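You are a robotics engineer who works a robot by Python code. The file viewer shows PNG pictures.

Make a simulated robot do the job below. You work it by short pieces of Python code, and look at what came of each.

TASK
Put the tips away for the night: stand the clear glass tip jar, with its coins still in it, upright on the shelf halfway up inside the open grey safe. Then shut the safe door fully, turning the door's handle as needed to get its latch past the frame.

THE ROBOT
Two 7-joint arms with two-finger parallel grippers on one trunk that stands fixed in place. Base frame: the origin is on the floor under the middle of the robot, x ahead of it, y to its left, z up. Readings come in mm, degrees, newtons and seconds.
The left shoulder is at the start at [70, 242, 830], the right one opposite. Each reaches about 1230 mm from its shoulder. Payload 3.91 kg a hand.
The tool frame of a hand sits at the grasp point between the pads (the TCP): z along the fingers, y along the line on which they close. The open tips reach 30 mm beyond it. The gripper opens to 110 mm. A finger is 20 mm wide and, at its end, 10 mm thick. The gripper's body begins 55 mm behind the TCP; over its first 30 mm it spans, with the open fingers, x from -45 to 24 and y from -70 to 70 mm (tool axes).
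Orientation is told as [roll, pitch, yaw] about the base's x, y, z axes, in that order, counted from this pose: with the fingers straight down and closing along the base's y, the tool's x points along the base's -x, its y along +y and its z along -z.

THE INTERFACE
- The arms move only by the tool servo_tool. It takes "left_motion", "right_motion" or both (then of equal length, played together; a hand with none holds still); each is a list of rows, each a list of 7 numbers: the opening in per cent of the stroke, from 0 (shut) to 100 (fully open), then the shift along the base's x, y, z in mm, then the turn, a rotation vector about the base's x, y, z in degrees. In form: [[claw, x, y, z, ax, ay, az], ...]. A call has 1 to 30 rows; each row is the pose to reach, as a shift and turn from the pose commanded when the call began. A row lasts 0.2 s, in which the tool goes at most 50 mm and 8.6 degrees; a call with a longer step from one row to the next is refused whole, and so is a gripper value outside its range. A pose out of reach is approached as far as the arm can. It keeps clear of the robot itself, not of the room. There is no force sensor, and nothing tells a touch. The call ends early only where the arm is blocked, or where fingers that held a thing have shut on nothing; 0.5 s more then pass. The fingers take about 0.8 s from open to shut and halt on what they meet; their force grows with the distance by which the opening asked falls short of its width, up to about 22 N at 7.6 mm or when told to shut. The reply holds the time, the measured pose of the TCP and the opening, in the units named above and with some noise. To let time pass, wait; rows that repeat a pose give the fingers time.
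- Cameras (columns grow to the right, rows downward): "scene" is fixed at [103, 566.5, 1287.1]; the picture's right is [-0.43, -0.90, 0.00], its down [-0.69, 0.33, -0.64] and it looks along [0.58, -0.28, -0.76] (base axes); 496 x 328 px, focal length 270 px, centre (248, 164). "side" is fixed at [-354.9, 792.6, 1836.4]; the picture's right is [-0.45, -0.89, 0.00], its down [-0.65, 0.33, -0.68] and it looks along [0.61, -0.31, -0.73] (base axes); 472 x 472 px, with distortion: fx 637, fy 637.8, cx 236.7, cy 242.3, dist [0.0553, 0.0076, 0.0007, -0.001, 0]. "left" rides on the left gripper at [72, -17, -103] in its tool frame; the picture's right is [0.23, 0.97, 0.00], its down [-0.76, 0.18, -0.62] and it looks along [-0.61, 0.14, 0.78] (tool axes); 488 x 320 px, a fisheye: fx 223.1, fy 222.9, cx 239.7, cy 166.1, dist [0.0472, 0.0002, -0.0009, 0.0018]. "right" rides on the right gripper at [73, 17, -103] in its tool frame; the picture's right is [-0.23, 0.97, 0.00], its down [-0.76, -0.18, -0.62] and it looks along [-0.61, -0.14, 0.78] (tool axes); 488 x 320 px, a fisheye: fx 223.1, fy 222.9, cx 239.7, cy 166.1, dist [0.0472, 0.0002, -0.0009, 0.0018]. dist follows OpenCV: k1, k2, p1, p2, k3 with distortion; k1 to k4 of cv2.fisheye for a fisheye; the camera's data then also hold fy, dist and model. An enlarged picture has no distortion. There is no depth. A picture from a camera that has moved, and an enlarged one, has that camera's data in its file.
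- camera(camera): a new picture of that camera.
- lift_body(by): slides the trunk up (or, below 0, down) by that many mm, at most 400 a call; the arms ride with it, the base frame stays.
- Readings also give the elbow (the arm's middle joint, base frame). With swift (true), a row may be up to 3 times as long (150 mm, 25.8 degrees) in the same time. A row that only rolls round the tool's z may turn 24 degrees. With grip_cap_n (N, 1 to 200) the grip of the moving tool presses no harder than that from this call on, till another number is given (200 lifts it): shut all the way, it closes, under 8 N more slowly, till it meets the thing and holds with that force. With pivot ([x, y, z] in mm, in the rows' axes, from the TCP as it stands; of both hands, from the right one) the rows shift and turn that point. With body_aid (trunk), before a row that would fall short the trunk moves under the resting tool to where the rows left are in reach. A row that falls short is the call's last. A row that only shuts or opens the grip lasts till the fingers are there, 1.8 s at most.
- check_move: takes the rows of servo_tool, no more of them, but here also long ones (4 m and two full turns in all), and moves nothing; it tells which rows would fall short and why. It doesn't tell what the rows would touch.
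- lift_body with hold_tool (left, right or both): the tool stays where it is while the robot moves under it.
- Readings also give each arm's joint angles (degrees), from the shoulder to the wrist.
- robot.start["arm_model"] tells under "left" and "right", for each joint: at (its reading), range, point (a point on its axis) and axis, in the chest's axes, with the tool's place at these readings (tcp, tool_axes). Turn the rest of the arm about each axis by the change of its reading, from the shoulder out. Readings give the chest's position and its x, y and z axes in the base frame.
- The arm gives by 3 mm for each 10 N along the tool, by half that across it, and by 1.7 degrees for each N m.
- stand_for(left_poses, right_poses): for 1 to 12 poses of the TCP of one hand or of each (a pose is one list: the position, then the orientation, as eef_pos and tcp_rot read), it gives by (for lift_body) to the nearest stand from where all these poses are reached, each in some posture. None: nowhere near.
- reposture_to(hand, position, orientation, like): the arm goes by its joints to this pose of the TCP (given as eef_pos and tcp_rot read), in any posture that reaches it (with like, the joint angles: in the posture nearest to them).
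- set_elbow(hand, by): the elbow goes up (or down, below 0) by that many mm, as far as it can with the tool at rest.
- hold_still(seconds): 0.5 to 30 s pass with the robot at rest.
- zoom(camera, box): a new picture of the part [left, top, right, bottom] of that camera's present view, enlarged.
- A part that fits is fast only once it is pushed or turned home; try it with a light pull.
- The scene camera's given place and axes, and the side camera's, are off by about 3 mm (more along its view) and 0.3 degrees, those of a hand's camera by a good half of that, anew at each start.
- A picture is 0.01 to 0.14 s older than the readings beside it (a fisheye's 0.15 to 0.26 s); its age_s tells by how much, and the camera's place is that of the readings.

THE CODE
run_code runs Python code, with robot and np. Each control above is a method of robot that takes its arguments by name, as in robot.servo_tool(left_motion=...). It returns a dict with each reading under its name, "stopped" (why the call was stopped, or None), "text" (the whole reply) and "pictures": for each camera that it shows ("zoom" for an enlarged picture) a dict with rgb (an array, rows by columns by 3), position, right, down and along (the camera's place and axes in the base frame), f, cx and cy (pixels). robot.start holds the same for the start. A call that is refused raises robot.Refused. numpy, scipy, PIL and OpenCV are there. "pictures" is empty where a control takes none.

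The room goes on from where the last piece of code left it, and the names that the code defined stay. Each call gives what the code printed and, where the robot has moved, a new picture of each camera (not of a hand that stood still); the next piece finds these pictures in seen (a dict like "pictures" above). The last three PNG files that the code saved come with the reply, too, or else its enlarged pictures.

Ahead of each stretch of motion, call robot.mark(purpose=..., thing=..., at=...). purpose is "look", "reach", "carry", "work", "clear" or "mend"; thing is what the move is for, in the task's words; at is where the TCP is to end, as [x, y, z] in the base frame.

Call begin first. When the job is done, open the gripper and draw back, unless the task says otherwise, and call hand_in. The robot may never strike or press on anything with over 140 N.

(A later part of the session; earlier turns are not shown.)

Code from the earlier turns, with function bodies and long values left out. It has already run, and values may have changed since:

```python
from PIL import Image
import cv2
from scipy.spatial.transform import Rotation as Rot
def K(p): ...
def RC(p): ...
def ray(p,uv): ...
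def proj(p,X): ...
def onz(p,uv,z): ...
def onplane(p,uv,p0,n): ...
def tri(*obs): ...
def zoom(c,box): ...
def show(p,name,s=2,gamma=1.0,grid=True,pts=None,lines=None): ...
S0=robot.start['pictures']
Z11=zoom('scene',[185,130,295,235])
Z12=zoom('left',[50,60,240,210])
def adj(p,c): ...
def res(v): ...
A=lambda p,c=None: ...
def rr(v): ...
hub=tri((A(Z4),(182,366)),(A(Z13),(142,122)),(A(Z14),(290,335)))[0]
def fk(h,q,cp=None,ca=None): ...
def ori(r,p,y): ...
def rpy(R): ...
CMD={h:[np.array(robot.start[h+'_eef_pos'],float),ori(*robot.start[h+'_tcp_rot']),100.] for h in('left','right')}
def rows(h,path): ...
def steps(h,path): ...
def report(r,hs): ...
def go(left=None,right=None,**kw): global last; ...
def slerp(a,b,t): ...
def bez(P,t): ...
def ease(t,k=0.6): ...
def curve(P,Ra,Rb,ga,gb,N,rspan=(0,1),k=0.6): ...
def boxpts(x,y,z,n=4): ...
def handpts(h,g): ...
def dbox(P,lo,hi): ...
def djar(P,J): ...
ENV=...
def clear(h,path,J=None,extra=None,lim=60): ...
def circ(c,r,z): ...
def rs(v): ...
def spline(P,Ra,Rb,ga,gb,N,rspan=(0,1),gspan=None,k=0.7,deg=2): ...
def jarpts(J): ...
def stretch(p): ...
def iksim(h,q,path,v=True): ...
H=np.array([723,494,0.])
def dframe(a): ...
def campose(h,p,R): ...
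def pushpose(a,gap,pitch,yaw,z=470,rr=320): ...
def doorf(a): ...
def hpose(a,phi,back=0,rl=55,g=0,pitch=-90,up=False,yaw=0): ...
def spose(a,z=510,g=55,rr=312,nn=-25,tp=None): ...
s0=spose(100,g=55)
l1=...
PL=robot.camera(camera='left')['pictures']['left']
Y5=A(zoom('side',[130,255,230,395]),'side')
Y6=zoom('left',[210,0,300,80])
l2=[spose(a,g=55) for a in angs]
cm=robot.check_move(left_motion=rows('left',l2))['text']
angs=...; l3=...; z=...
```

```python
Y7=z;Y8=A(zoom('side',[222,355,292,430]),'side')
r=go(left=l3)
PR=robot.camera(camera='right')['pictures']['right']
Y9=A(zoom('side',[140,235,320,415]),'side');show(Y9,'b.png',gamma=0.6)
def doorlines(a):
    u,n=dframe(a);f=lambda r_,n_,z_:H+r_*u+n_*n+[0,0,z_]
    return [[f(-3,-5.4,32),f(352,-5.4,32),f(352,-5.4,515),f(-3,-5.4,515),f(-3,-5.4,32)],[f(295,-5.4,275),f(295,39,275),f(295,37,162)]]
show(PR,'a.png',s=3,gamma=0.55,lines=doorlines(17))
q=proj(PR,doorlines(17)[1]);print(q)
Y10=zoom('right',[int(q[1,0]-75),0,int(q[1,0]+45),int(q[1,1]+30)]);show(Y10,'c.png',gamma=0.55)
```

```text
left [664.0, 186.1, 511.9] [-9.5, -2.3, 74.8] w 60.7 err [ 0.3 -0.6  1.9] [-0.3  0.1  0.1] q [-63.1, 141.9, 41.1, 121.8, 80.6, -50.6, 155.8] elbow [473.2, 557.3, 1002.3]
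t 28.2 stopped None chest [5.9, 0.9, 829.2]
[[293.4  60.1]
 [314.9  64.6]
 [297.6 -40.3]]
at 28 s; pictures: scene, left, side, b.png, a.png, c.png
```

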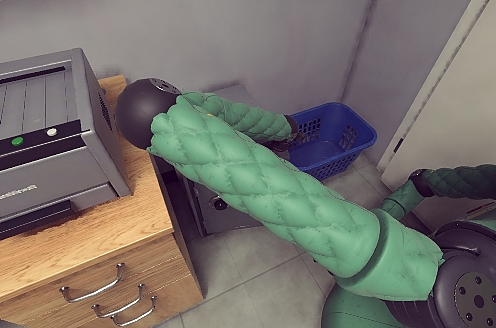

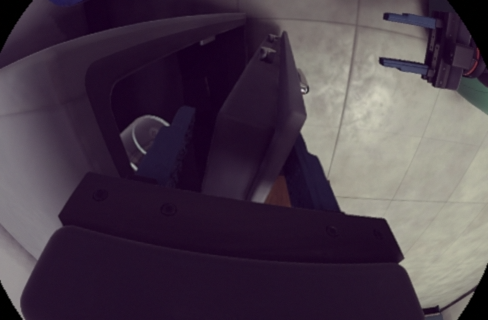

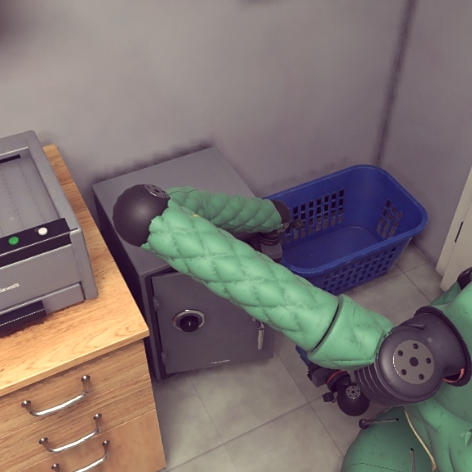

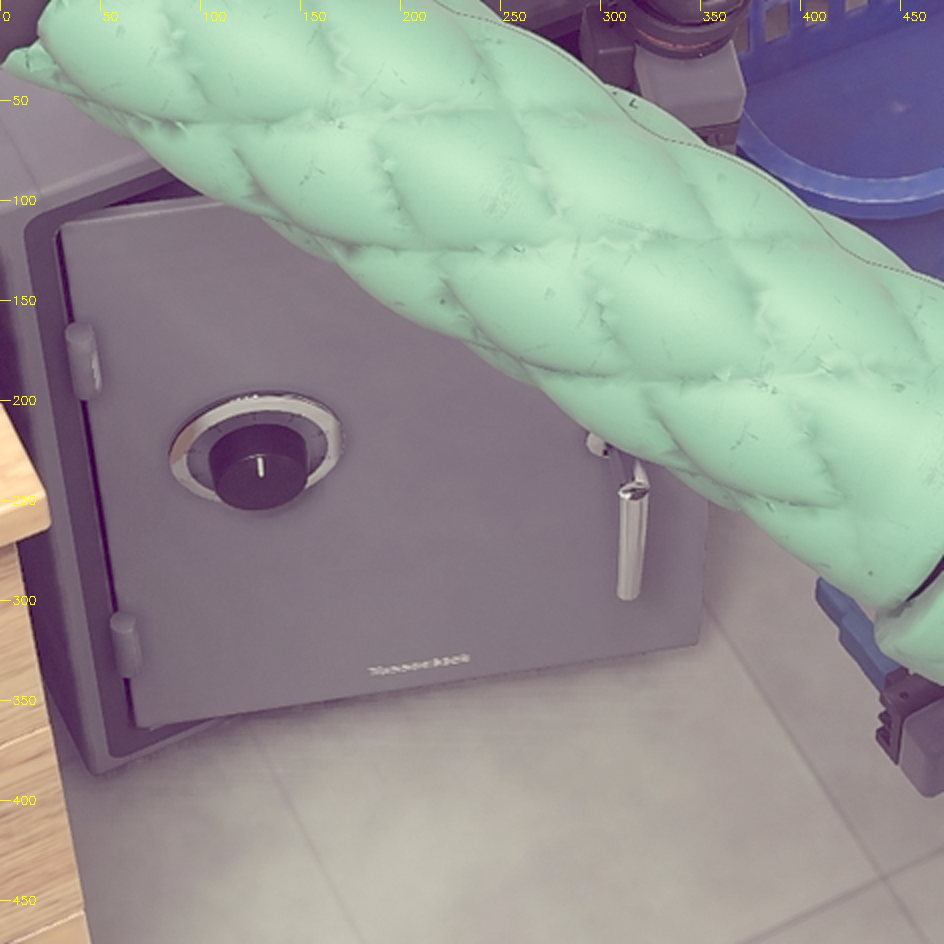

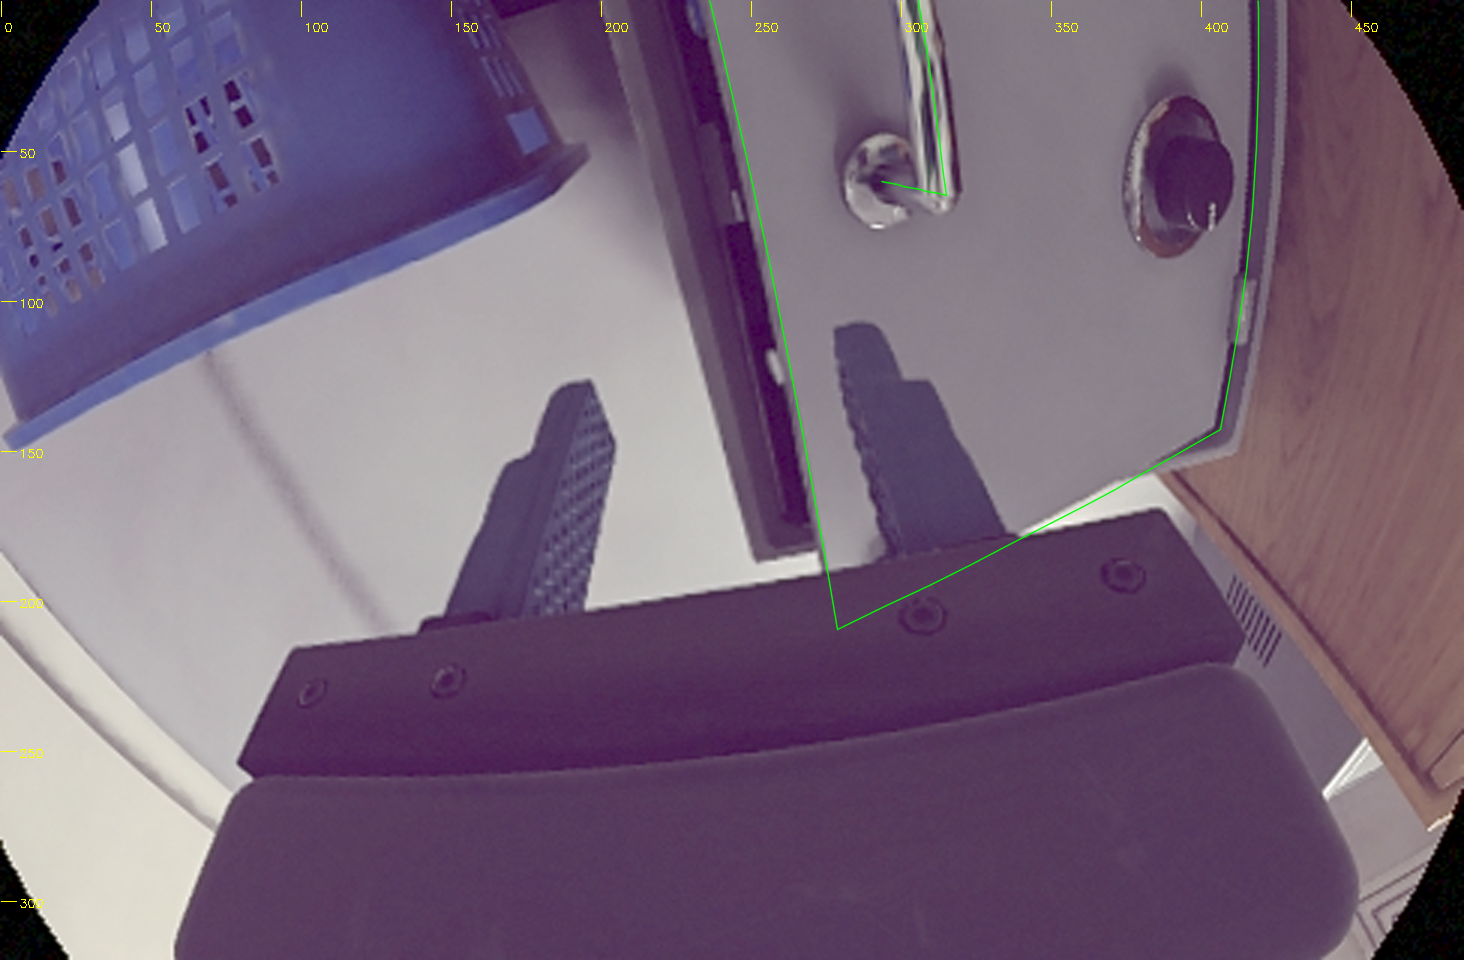

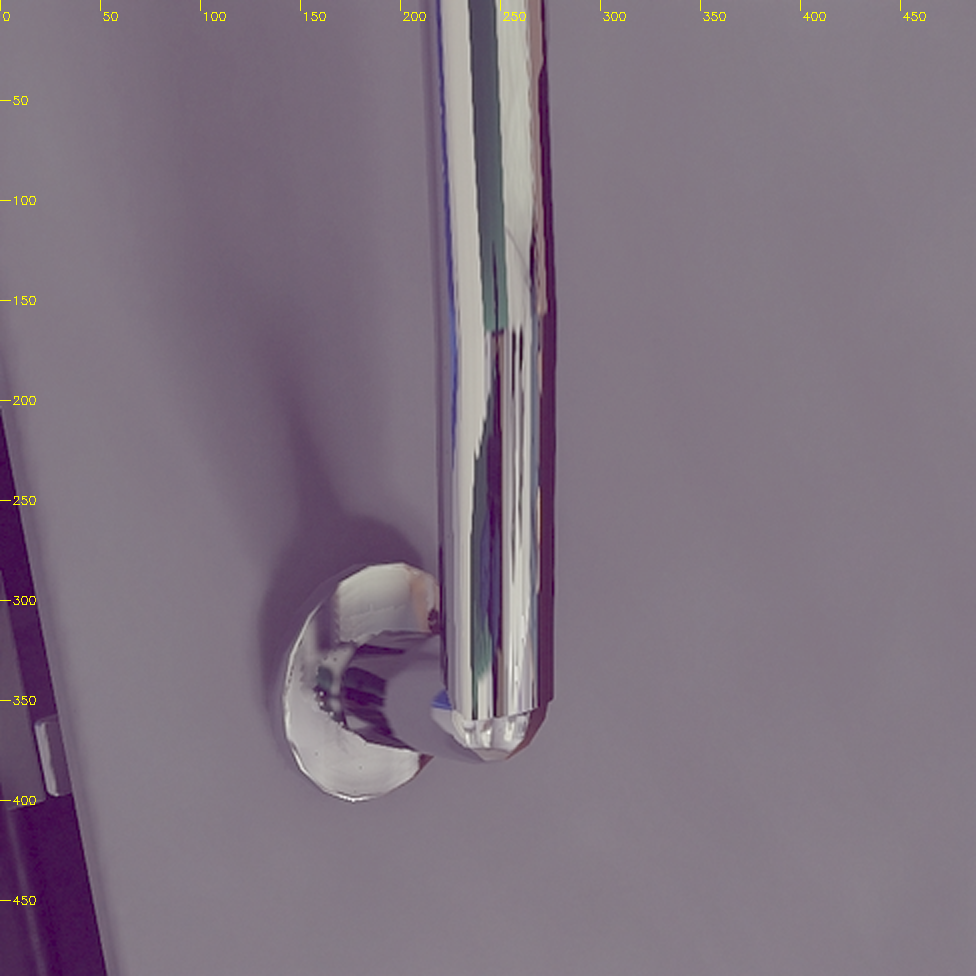

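```python
Y11=zoom('left',[250,25,330,125]);Y12=A(zoom('side',[235,305,295,370]),'side');Y13=zoom('left',[170,0,330,140])
show(Y11,'a.png',gamma=0.55);show(Y12,'b.png',gamma=0.6);show(Y13,'c.png',gamma=0.5,lines=doorlines(17)+doorlines(0))
```

```text
at 28 s; pictures: a.png, b.png, c.png
```

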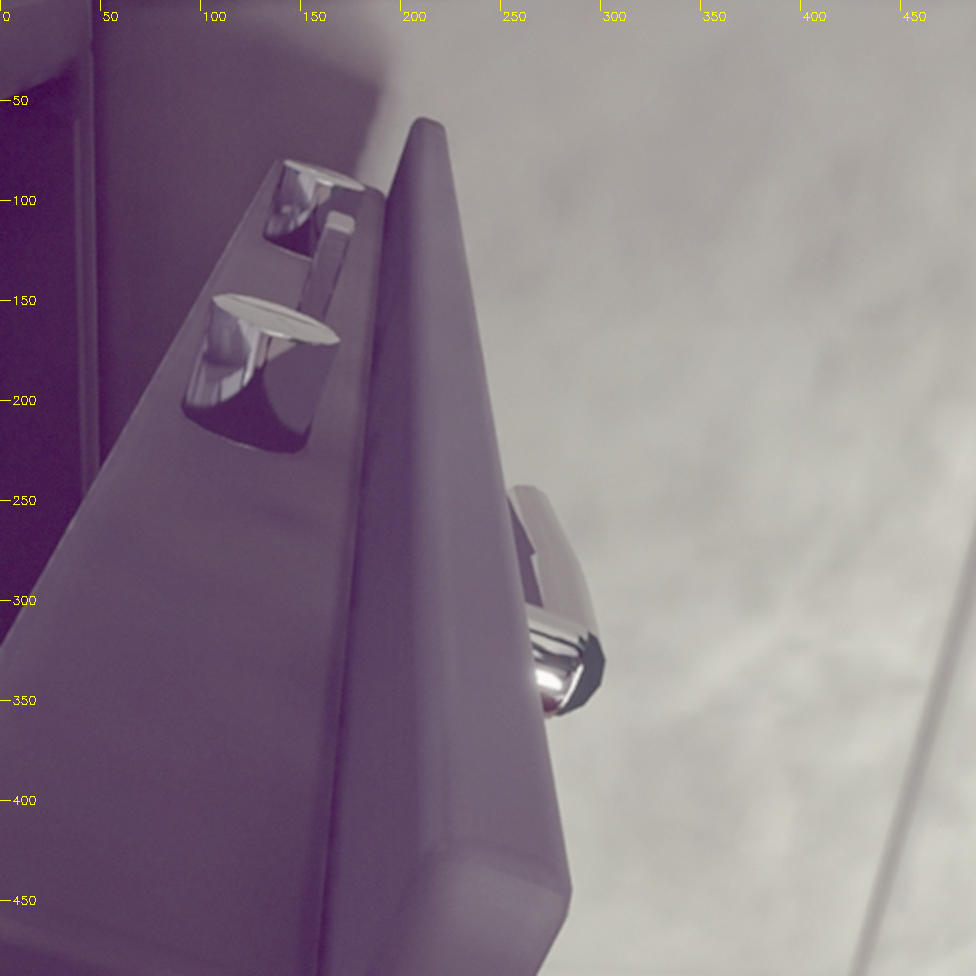

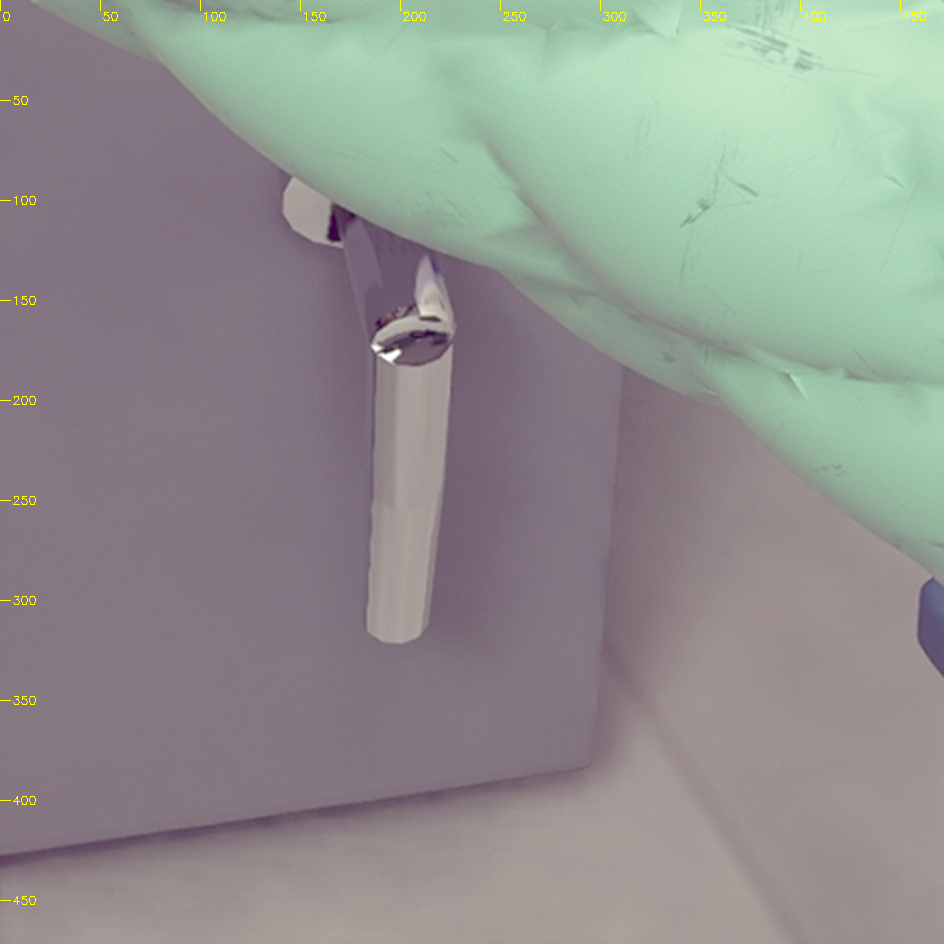

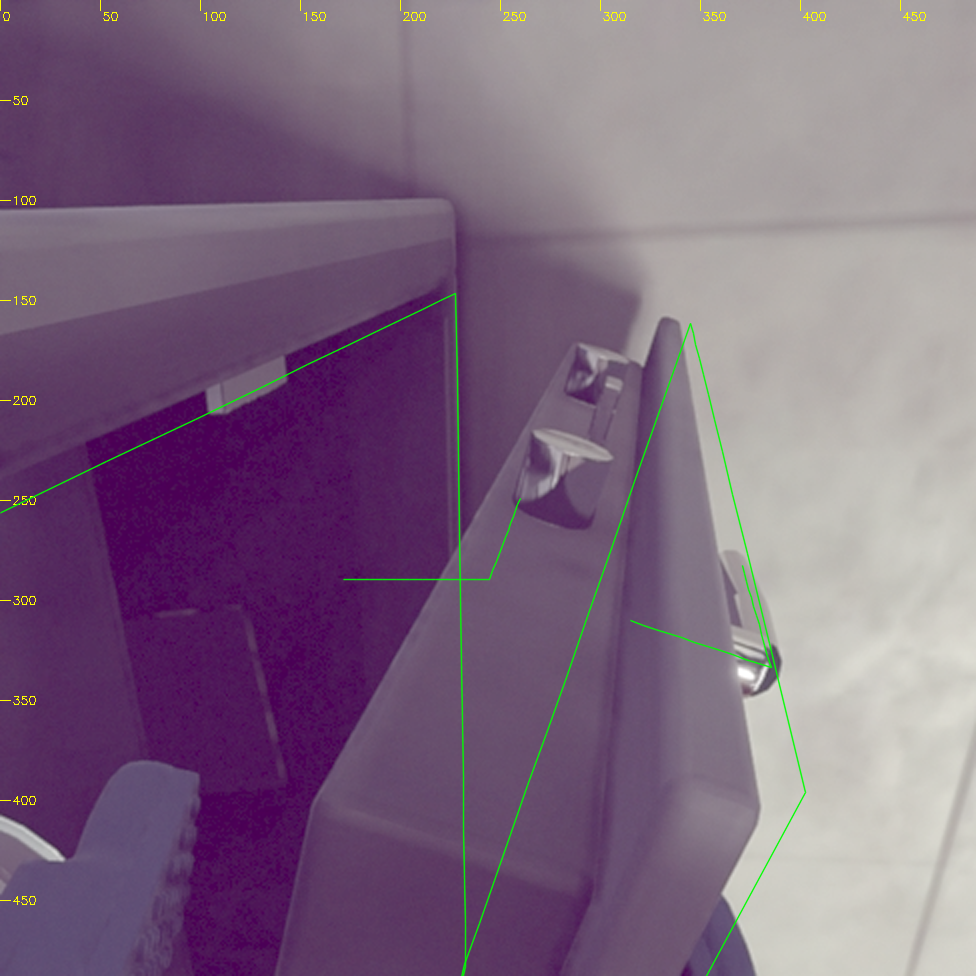

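```python
hub2=tri((Y10,(249,354)),(Y11,(287,335)),(Y12,(206.5,167)));print('hub',hub2,tri((Y10,(249,354)),(Y11,(287,335))))
print('lever tip',tri((Y11,(262,255)),(Y12,(198,310))))
print('door bottom corner',tri((Y11,(222,61)),(Y12,(297,383))))
print('latch tip',tri((Y10,(27,378)),(Y11,(170,111))))
print('door top corner',onz(Y11,(286,445),515),onz(Y13,(157,402),505.5),onz(Y13,(297,443),505.5))
print('strike top',onz(Y13,(103,207),305),onz(Y13,(112,207),305),onz(Y13,(143,191),245))
print('frame front',onz(Y13,(226,100),0),onz(Y13,(226,120),20))
print('bottom edge',onz(Y9,(68,364),33),onz(Y9,(349,322),33),onz(Y7,(100,312),33),onz(Y7,(352,442),33))
print('hub at 56',onz(Y7,(292,341),275))
print('hinge',onz(Y9,(40,166),442))
for Hc in ([723,494],[720,497],[722,497],[725,497]):
    Hc=np.array(Hc);print(Hc,[ (round(np.linalg.norm(p[:2]-Hc),1),round(np.degrees(np.arctan2(*(p[:2]-Hc)[::-1]))%360,1)) for p in (hub,onz(Y7,(292,341),275),hub2[0])])
u,n=dframe(16.5)
print('rose',onplane(Y10,(189,340),hub2[0]-44*n,n),hub2[0]-44*n)
print(last['right_eef_pos'],CMD['right'][0])
```

```text
hub (array([601.6, 222.9, 275.2]), array([1.1, 0.7, 0.6])) (array([602.1, 222.7, 275.7]), array([0.8, 0.8]))
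lever tip (array([605.3, 222.1, 165. ]), array([0.4, 0.4]))
door bottom corner (array([629. , 154.3,  28. ]), array([0.9, 0.9]))
latch tip (array([650.8, 150.7, 275.4]), array([0.6, 0.6]))
door top corner [628.9 157.6 515. ] [675.9 163.5 505.5] [644.2 172.2 505.5]
strike top [753.8 151.5 305. ] [749.  151.6 305. ] [748.8 151.3 245. ]
frame front [733.7 110.    0. ] [731.  123.8  20. ]
bottom edge [730.5 495.6  33. ] [626.3 155.9  33. ] [727.3 489.   33. ] [433.5 294.6  33. ]
hub at 56 [457.9 362.4 275. ]
hinge [719.7 496.7 442. ]
[723 494] [(np.float64(297.6), np.float64(162.3)), (np.float64(296.0), np.float64(206.4)), (np.float64(297.0), np.float64(245.9))]
[720 497] [(np.float64(293.9), np.float64(162.6)), (np.float64(294.6), np.float64(207.2)), (np.float64(298.5), np.float64(246.6))]
[722 497] [(np.float64(295.8), np.float64(162.7)), (np.float64(296.4), np.float64(207.0)), (np.float64(299.3), np.float64(246.3))]
[725 497] [(np.float64(298.6), np.float64(162.9)), (np.float64(299.1), np.float64(206.7)), (np.float64(300.5), np.float64(245.8))]
rose [644.9 213.9 275.6] [643.8 210.4 275.2]
[467.4, 129.8, 285.3] [465. 130. 285.]
at 28 s; pictures: none, as the robot has not moved
```

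```python
H=np.array([722,495,0.]);A0=16.6;HUB=np.array([601.8,222.8,275.4])
u,n=dframe(A0);HU,HN=(HUB-H)@u,(HUB-H)@n;print(HU,HN)
def hpose(a,phi,back=4,rl=60,g=0):
    u,n=dframe(a);hubp=H+HU*u+HN*n+[0,0,HUB[2]];T=Rot.from_rotvec(-n*np.radians(phi))
    return (hubp+T.apply([0,0,-rl])+back*n,T*ori(0,-90,-a),g)
hg=hpose(A0,0,g=45)
CMD['right'][0]=CMD['right'][0]+[1.8,0,0]
p6=spline([CMD['right'][0],hpose(A0,0,105)[0]+[0,0,10],hpose(A0,0,55)[0],hg[0]],CMD['right'][1],hg[1],50,45,10,rspan=(0,0.7),k=0.9)
lev=lambda W,i:np.linalg.norm(W[:,:2]-HUB[:2],axis=1)-10
print(hg[0],steps('right',p6),clear('right',p6,extra={'lever':lev}))
for sg in(1,-1):
    tp=[hpose(A0,sg*f) for f in (20,40,60)]+[hpose(-1,sg*60),hpose(-1,sg*30),hpose(-1,0)]
    print(sg,robot.check_move(right_motion=rows('right',p6+tp))['text'])
    o=iksim('right',last['right_joint angles'],p6+tp);print(o[9],o[12],o[13],sep='\n')
cm=robot.check_move(right_motion=rows('right',p6))['text'];print(cm)
if cm.startswith('every'):
    robot.mark(purpose='reach',thing="safe door's handle",at=hg[0].tolist())
    r=go(right=p6)
    PR=robot.camera(camera='right')['pictures']['right']
    show(PR,'a.png',s=3,gamma=0.6,lines=[[HUB-44*n,HUB,HUB-[0,0,110]-3*n]])
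    z=zoom('left',[250,25,370,135]);show(z,'b.png',gamma=0.6)
```

```text
295.19514653148707 37.425999843075274
[598.  223.9 215.4] (np.float64(32.35910314448014), np.float64(4.030217658892093)) {('fing', 'lever'): (14.8, 7), ('body', 'lever'): (49.0, 9)}
1 every row is in reach
(array([  33.1,   -0.6,  -95.3,   75.6,  -52.4, -102.9,  104.7]), array([ 363. , -199.9,  375.9]), np.float64(0.04143130672692364))
(array([ 28.7,  -5.4, -86.2,  72.3, -60.1, -97.3, 159.1]), array([ 330.1, -154.9,  362.6]), np.float64(0.02467634367150266))
(array([ 35. ,   2.2, -88.6,  76.3, -56.5, -78.9, 162.4]), array([ 382.1, -226.3,  387. ]), np.float64(0.005183273558211755))
-1 every row is in reach
(array([  33.1,   -0.6,  -95.3,   75.6,  -52.4, -102.9,  104.7]), array([ 363. , -199.9,  375.9]), np.float64(0.04143130672692364))
(array([  41.9,    4.1, -105.7,   86. ,  -42.2, -112.1,   47.8]), array([ 425.2, -246.2,  420.3]), np.float64(0.007374513467938329))
(array([  49.9,   10.7, -108.7,   86.1,  -41.4,  -90.3,   53.6]), array([ 474.4, -308.4,  474.5]), np.float64(0.021668033143486674))
every row is in reach
right [598.3, 223.3, 215.0] [-109.8, -89.7, 93.3] w 51.0 err [ 0.3 -0.6 -0.4] [-0.3 -0.   0.1] q [27.0, -0.9, -86.6, 74.7, -61.7, -96.7, 101.3] elbow [315.7, -196.7, 349.7]
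t 30.5 stopped None chest [7.1, 2.4, 828.8]
at 30 s; pictures: scene, right, side, a.png, b.png
```

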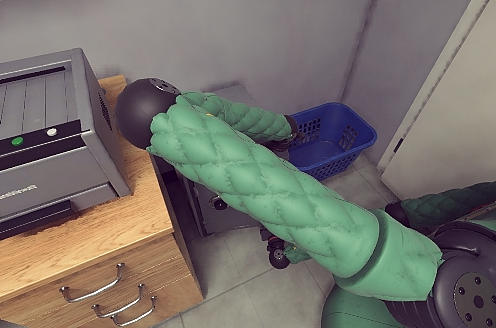

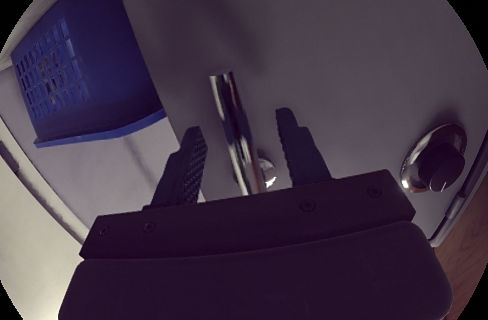

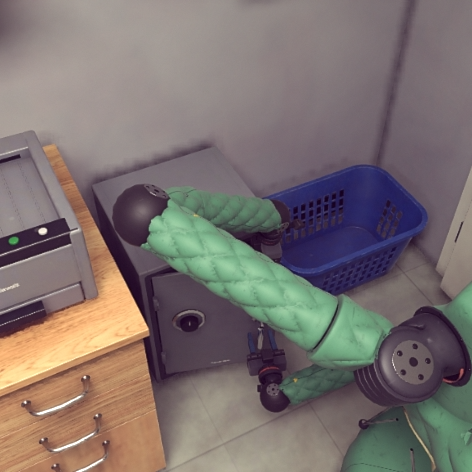

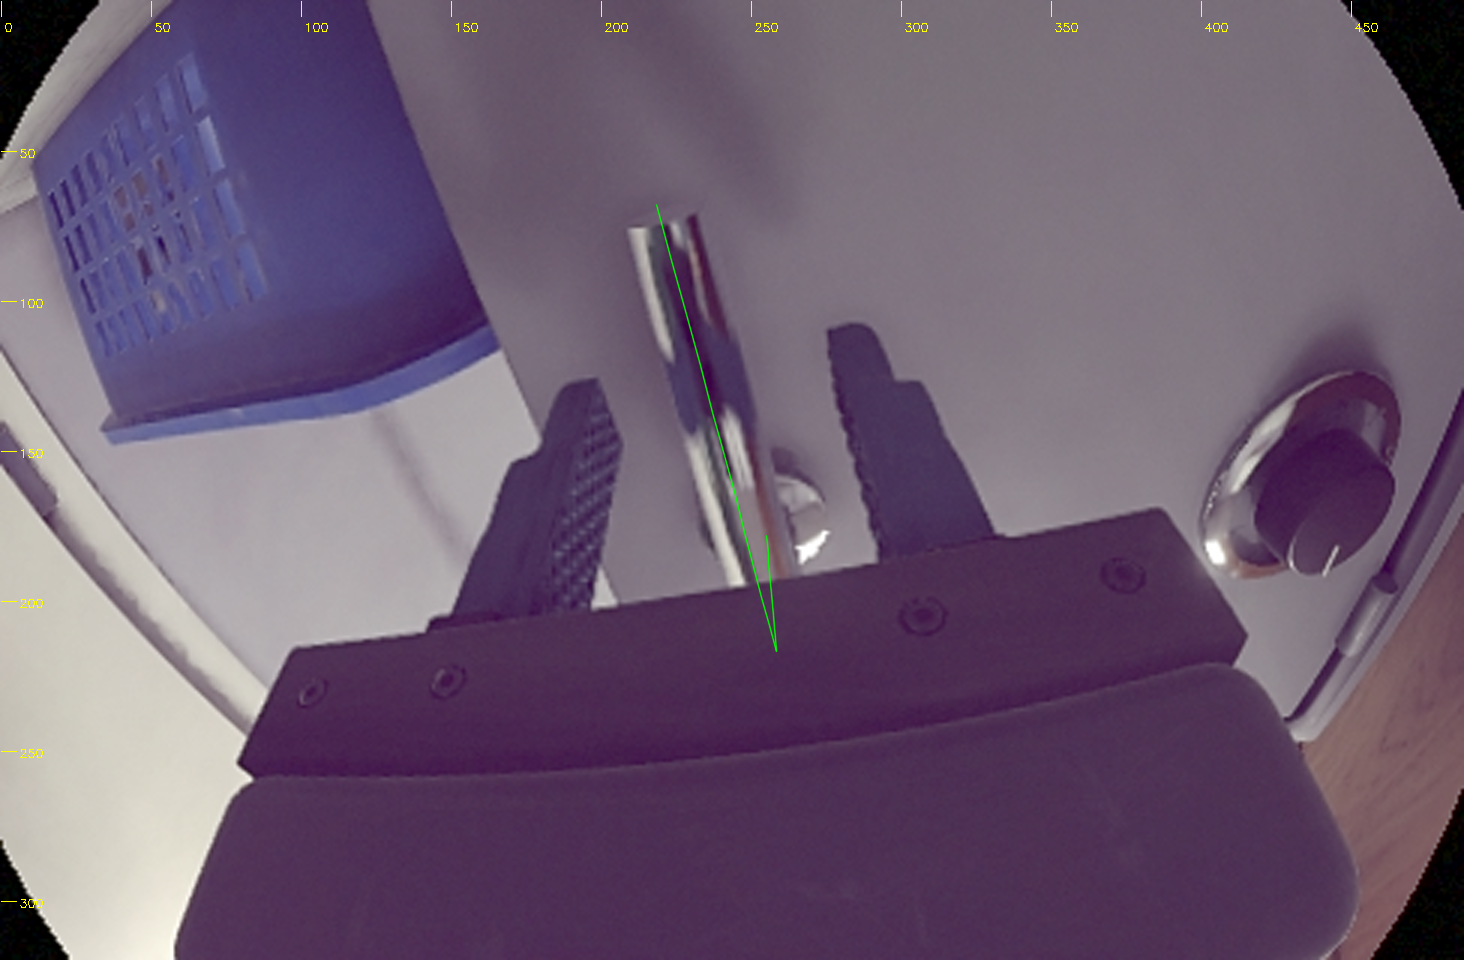

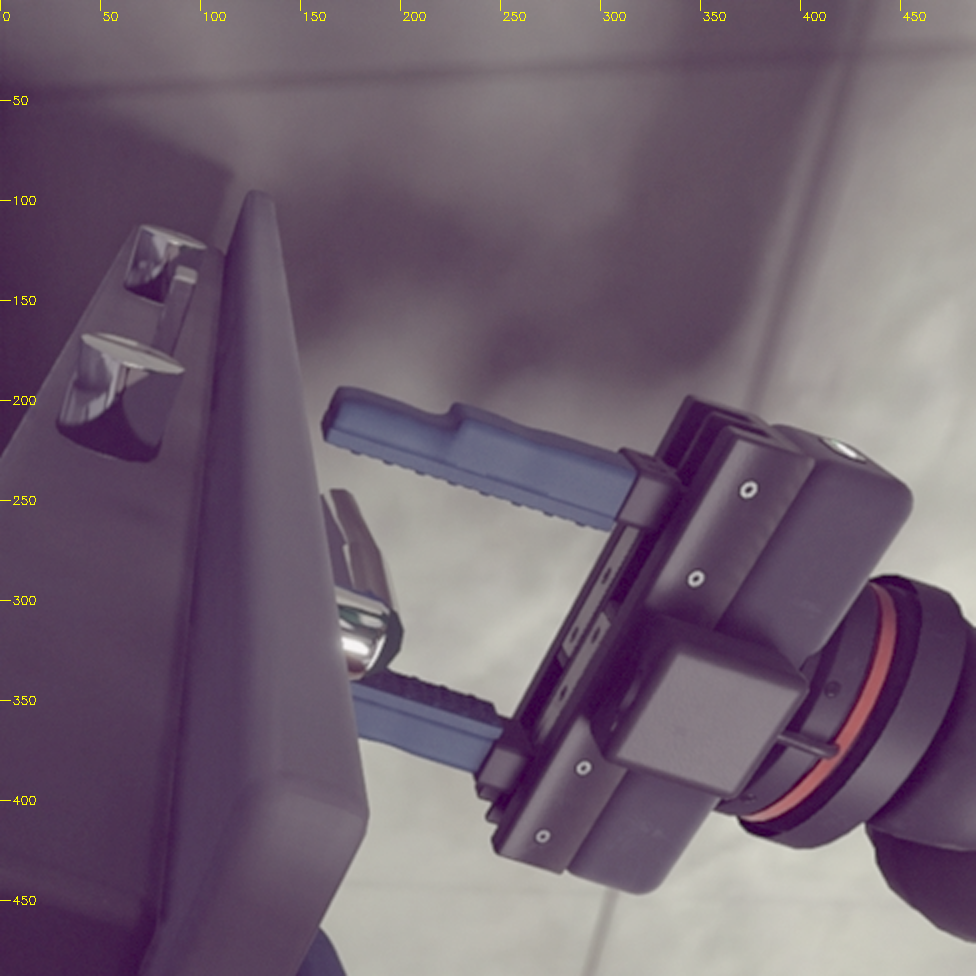

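```python
HU-=1.0
B0=z;BS0=A(zoom('side',[235,305,295,385]),'side')
robot.mark(purpose='work',thing="safe door's handle",at=hpose(A0,55)[0].tolist())
r=go(right=[(hg[0],hg[1],0),hpose(A0,2.5),hpose(A0,5)])
B1=zoom('left',[250,25,370,135]);BS1=A(zoom('side',[235,305,295,385]),'side')
def pair(a,b,name,g=0.6,s=1.6):
    im=np.concatenate([a['rgb'],b['rgb']],1)/255.;Image.fromarray(cv2.resize((im**g*255).astype(np.uint8),None,fx=s,fy=s,interpolation=cv2.INTER_CUBIC)).save(name)
pair(B0,B1,'a.png');pair(BS0,BS1,'b.png')
PR1=robot.camera(camera='right')['pictures']['right'];pair(PR,PR1,'c.png')
```

```text
right [598.6, 226.1, 215.1] [95.1, -86.6, -111.9] w 17.9 err [-1.1 -3.8 -0.5] [-1.6  0.2 -0.2] q [26.5, -1.4, -85.9, 74.1, -62.5, -96.5, 104.9] elbow [313.4, -191.9, 349.1]
t 31.8 stopped None chest [4.4, 1.8, 829.0]
at 32 s; pictures: scene, right, side, a.png, b.png, c.png
```

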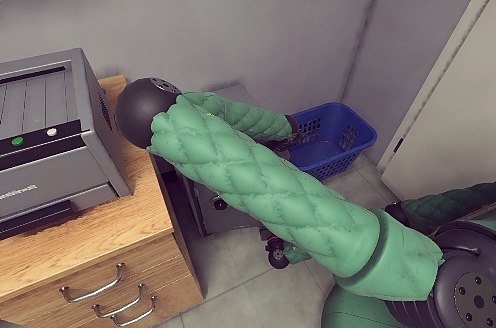

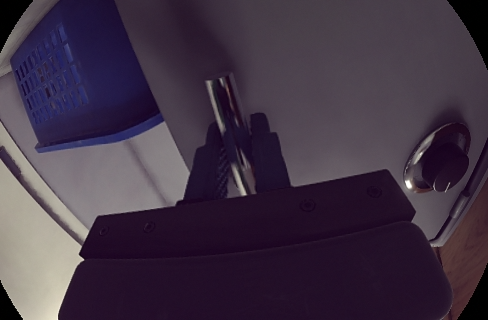

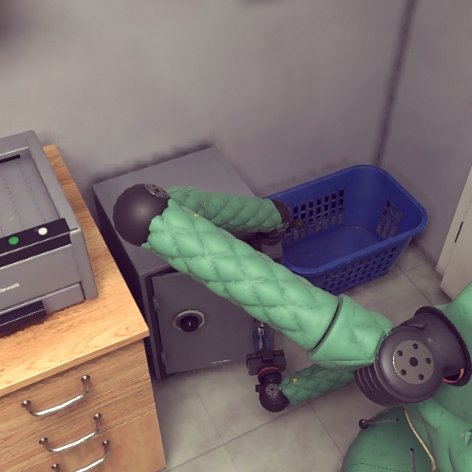

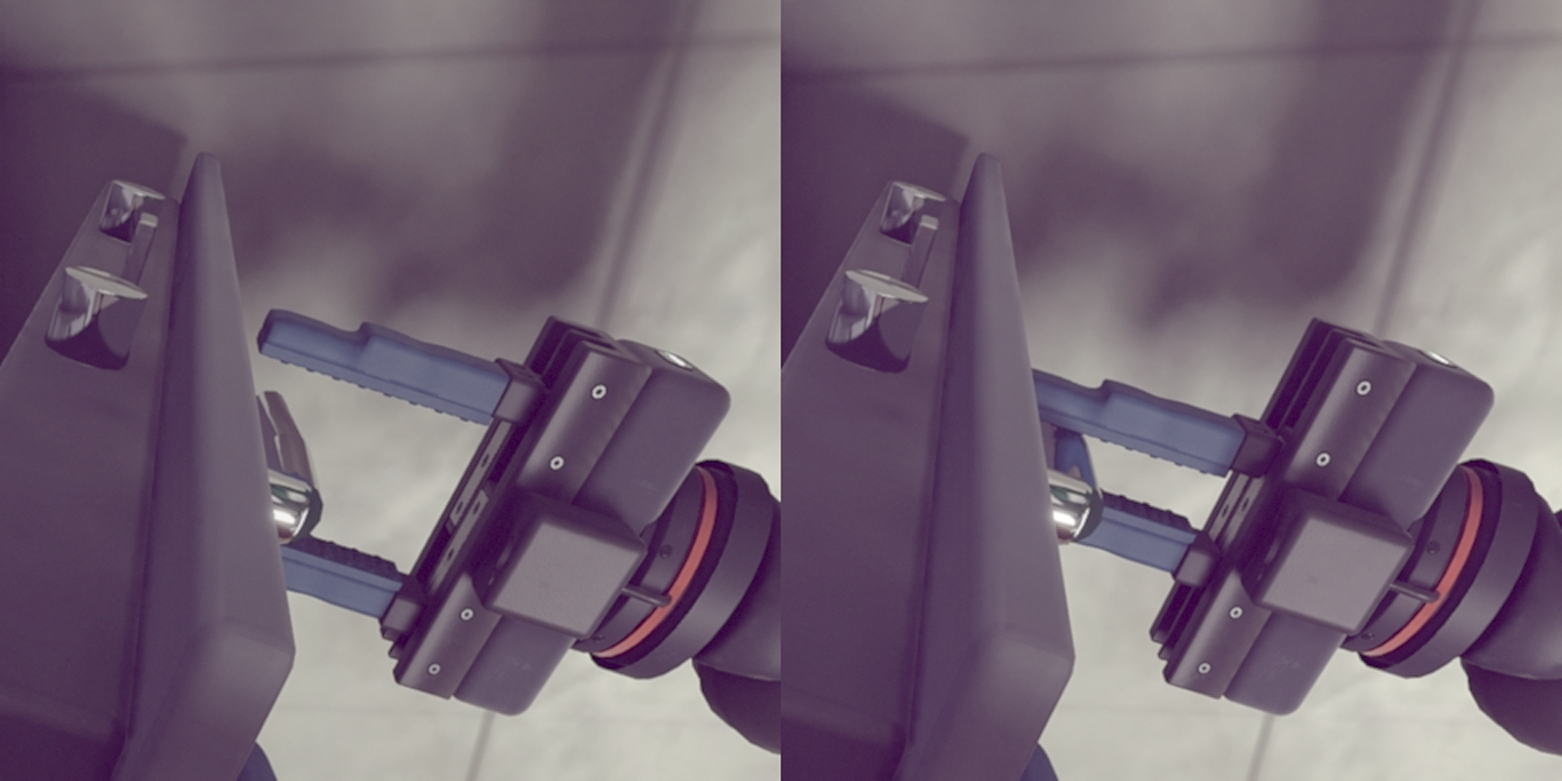

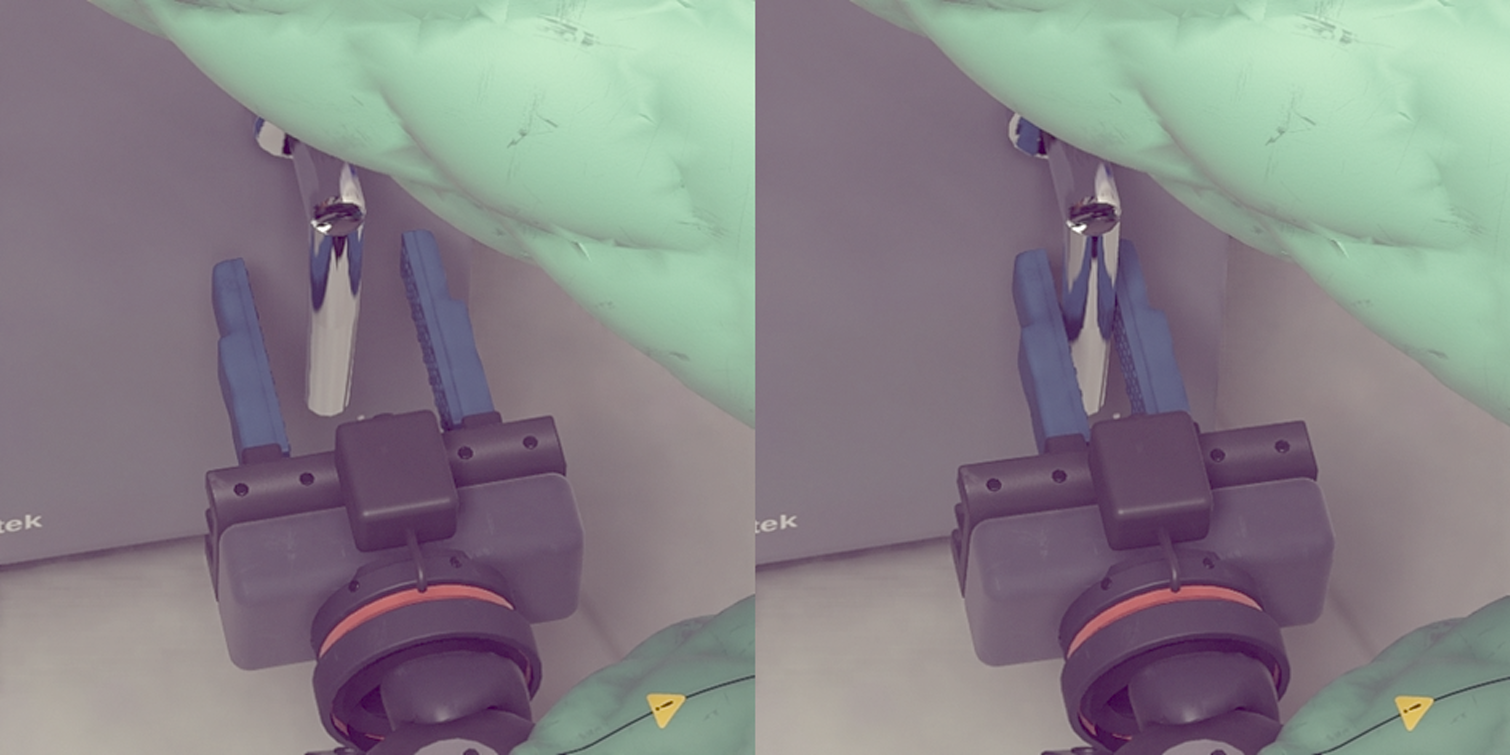

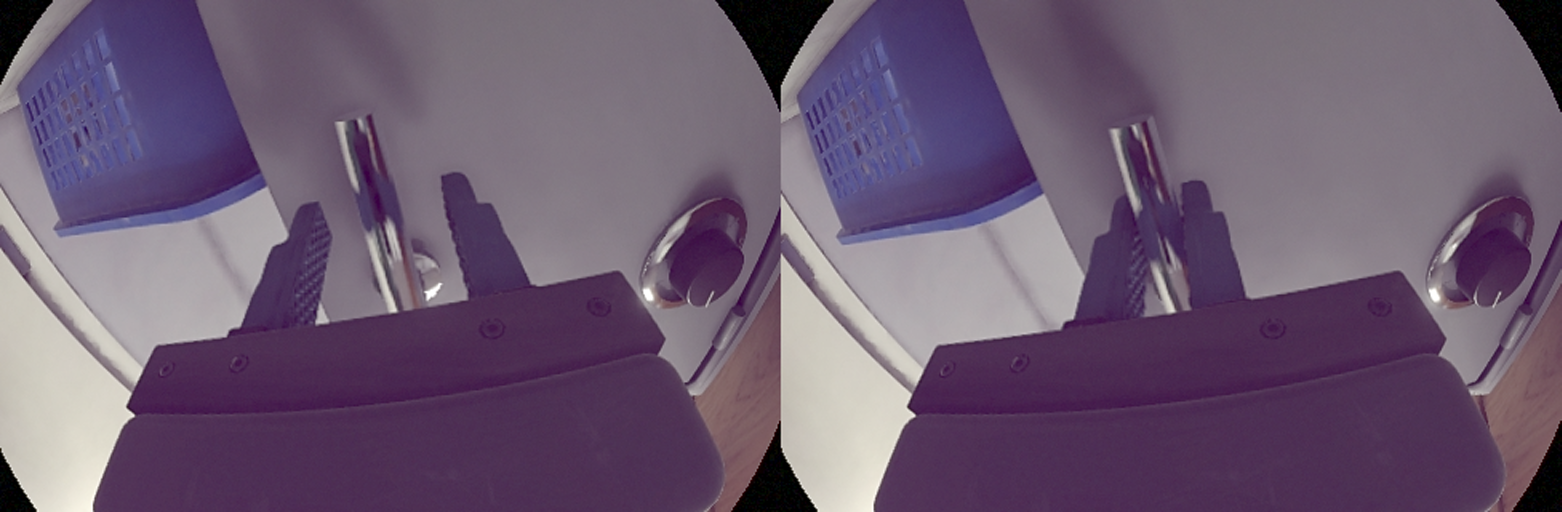

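```python
robot.mark(purpose='work',thing="safe door's handle",at=hpose(A0,-55)[0].tolist())
r=go(right=[hpose(A0,1),hpose(A0,-3),hpose(A0,-7)])
B2=zoom('left',[250,25,370,135]);BS2=A(zoom('side',[235,305,295,385]),'side')
pair(B1,B2,'a.png');pair(BS1,BS2,'b.png')
```

```text
right [598.4, 225.8, 215.5] [-90.9, -83.9, 75.2] w 18.8 err [ 2.2  7.9 -0.3] [ 0.8 -0.3  0.9] q [27.6, -0.7, -87.5, 75.0, -60.9, -96.9, 95.7] elbow [322.2, -197.8, 354.5]
t 32.8 stopped None chest [6.2, 2.9, 829.4]
at 33 s; pictures: scene, right, side, a.png, b.png
```

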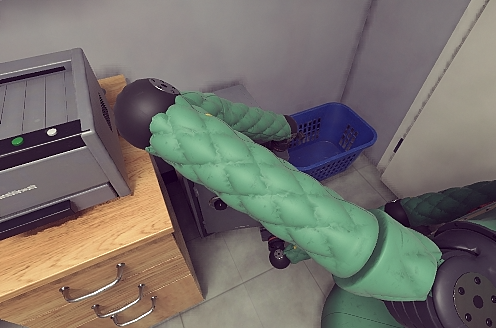

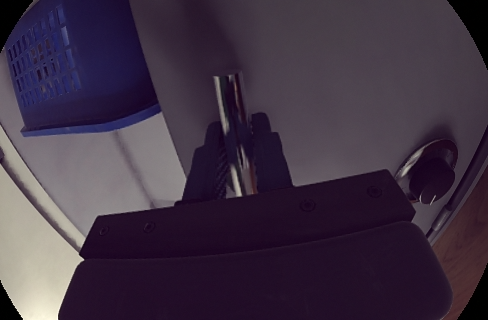

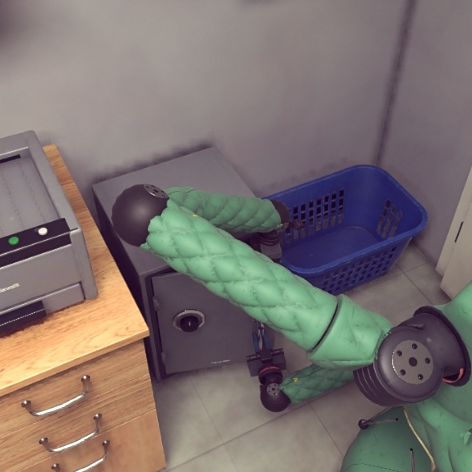

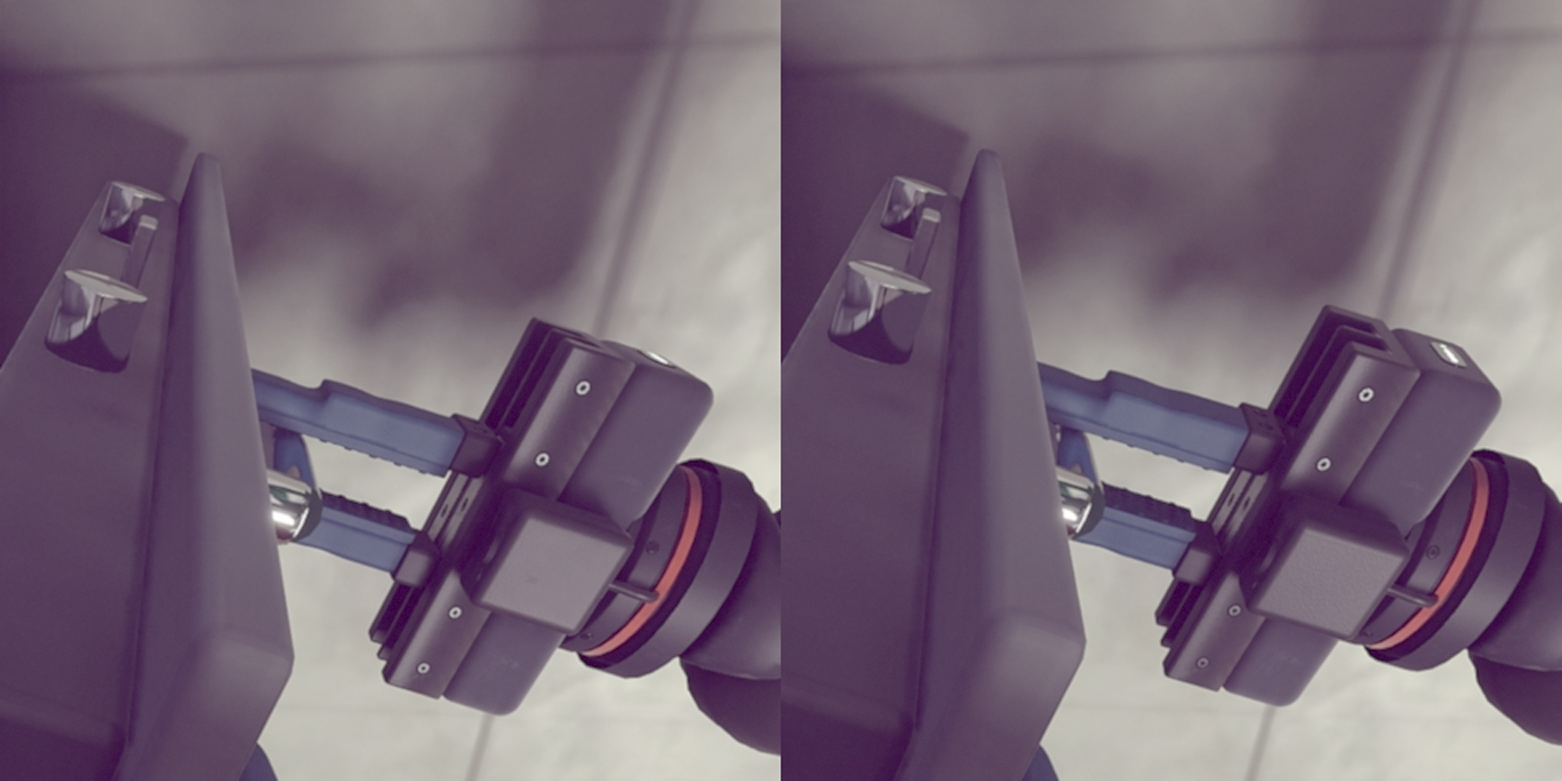

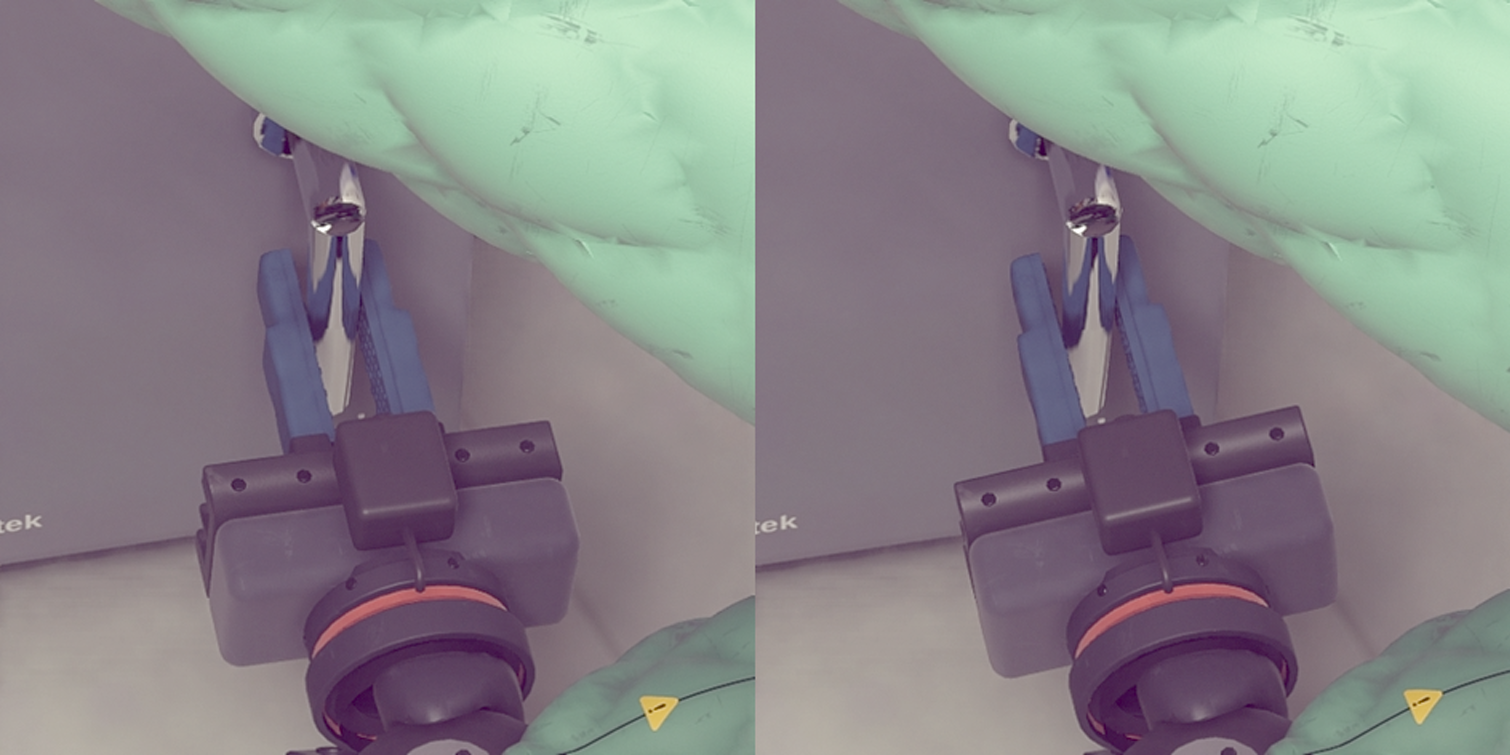

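```python
BS3=A(zoom('side',[235,305,295,385]),'side')
im=np.concatenate([b['rgb'][110:280,175:245] for b in(BS0,BS1,BS2,BS3)],1)/255.
im=cv2.resize((im**0.7*255).astype(np.uint8),None,fx=6,fy=6,interpolation=cv2.INTER_CUBIC)
Image.fromarray(im).save('a.png')
for b in(BS0,BS1,BS2,BS3):
    g=b['rgb'].astype(float).mean(2);print(g[246:252,208:224].mean(0).round(0))
for b in(BS0,BS1,BS2,BS3):
    g=b['rgb'].astype(float).mean(2);print(g[136:142,188:202].mean(0).round(0))
im=np.concatenate([b['rgb'][90:240,20:150] for b in(B0,B1,B2)],1)/255.
Image.fromarray(cv2.resize((im**0.6*255).astype(np.uint8),None,fx=4,fy=4,interpolation=cv2.INTER_CUBIC)).save('b.png')
print(last['text'])
```

```text
[118. 116. 115. 115. 117. 122. 120.  74.  79. 110.  64.  51.  56.  55.
  55.  55.]
[112. 112. 111. 112. 114. 119. 120.  74.  73. 107.  60.  42.  48.  47.
  47.  47.]
[113. 113. 111. 112. 115. 118. 122.  85.  67. 110.  71.  42.  49.  48.
  48.  47.]
[113. 112. 111. 113. 115. 118. 122.  85.  67. 111.  71.  41.  49.  47.
  48.  48.]
[ 58.  58.  59.  59.  64.  68.  73. 111. 139. 108.  63.  54.  53.  50.]
[ 59.  58.  59.  58.  64.  68.  71. 106. 123.  92.  72.  66.  56.  51.]
[ 58.  58.  59.  59.  64.  67.  74. 109. 123.  92.  63.  54.  46.  45.]
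[ 59.  58.  59.  59.  64.  66.  74. 108. 123.  92.  64.  54.  45.  45.]
t: 32.8
left_eef_pos: [663.2, 186.3, 511.7]
left_tcp_rot: [-9.5, -2.3, 74.7]
left_grip_width: 61.4
left_joint angles: [-63.1, 142.0, 41.0, 121.8, 80.5, -50.6, 155.8]
left_elbow: [475.6, 558.6, 1004.8]
right_eef_pos: [598.4, 225.8, 215.5]
right_tcp_rot: [-90.9, -83.9, 75.2]
right_grip_width: 18.8
right_joint angles: [27.6, -0.7, -87.5, 75.0, -60.9, -96.9, 95.7]
right_elbow: [322.2, -197.8, 354.5]
right joints allow a turn about the tool's z of: [80.0, -290.0]
trunk travel left (down, up): [-275.0, 665.0]
chest position: [6.2, 2.9, 829.4]
chest axes: [[1.0, 0.0008, -0.0083], [-0.0008, 1.0, -0.0039], [0.0083, 0.0039, 1.0]]
at 33 s; pictures: a.png, b.png
```

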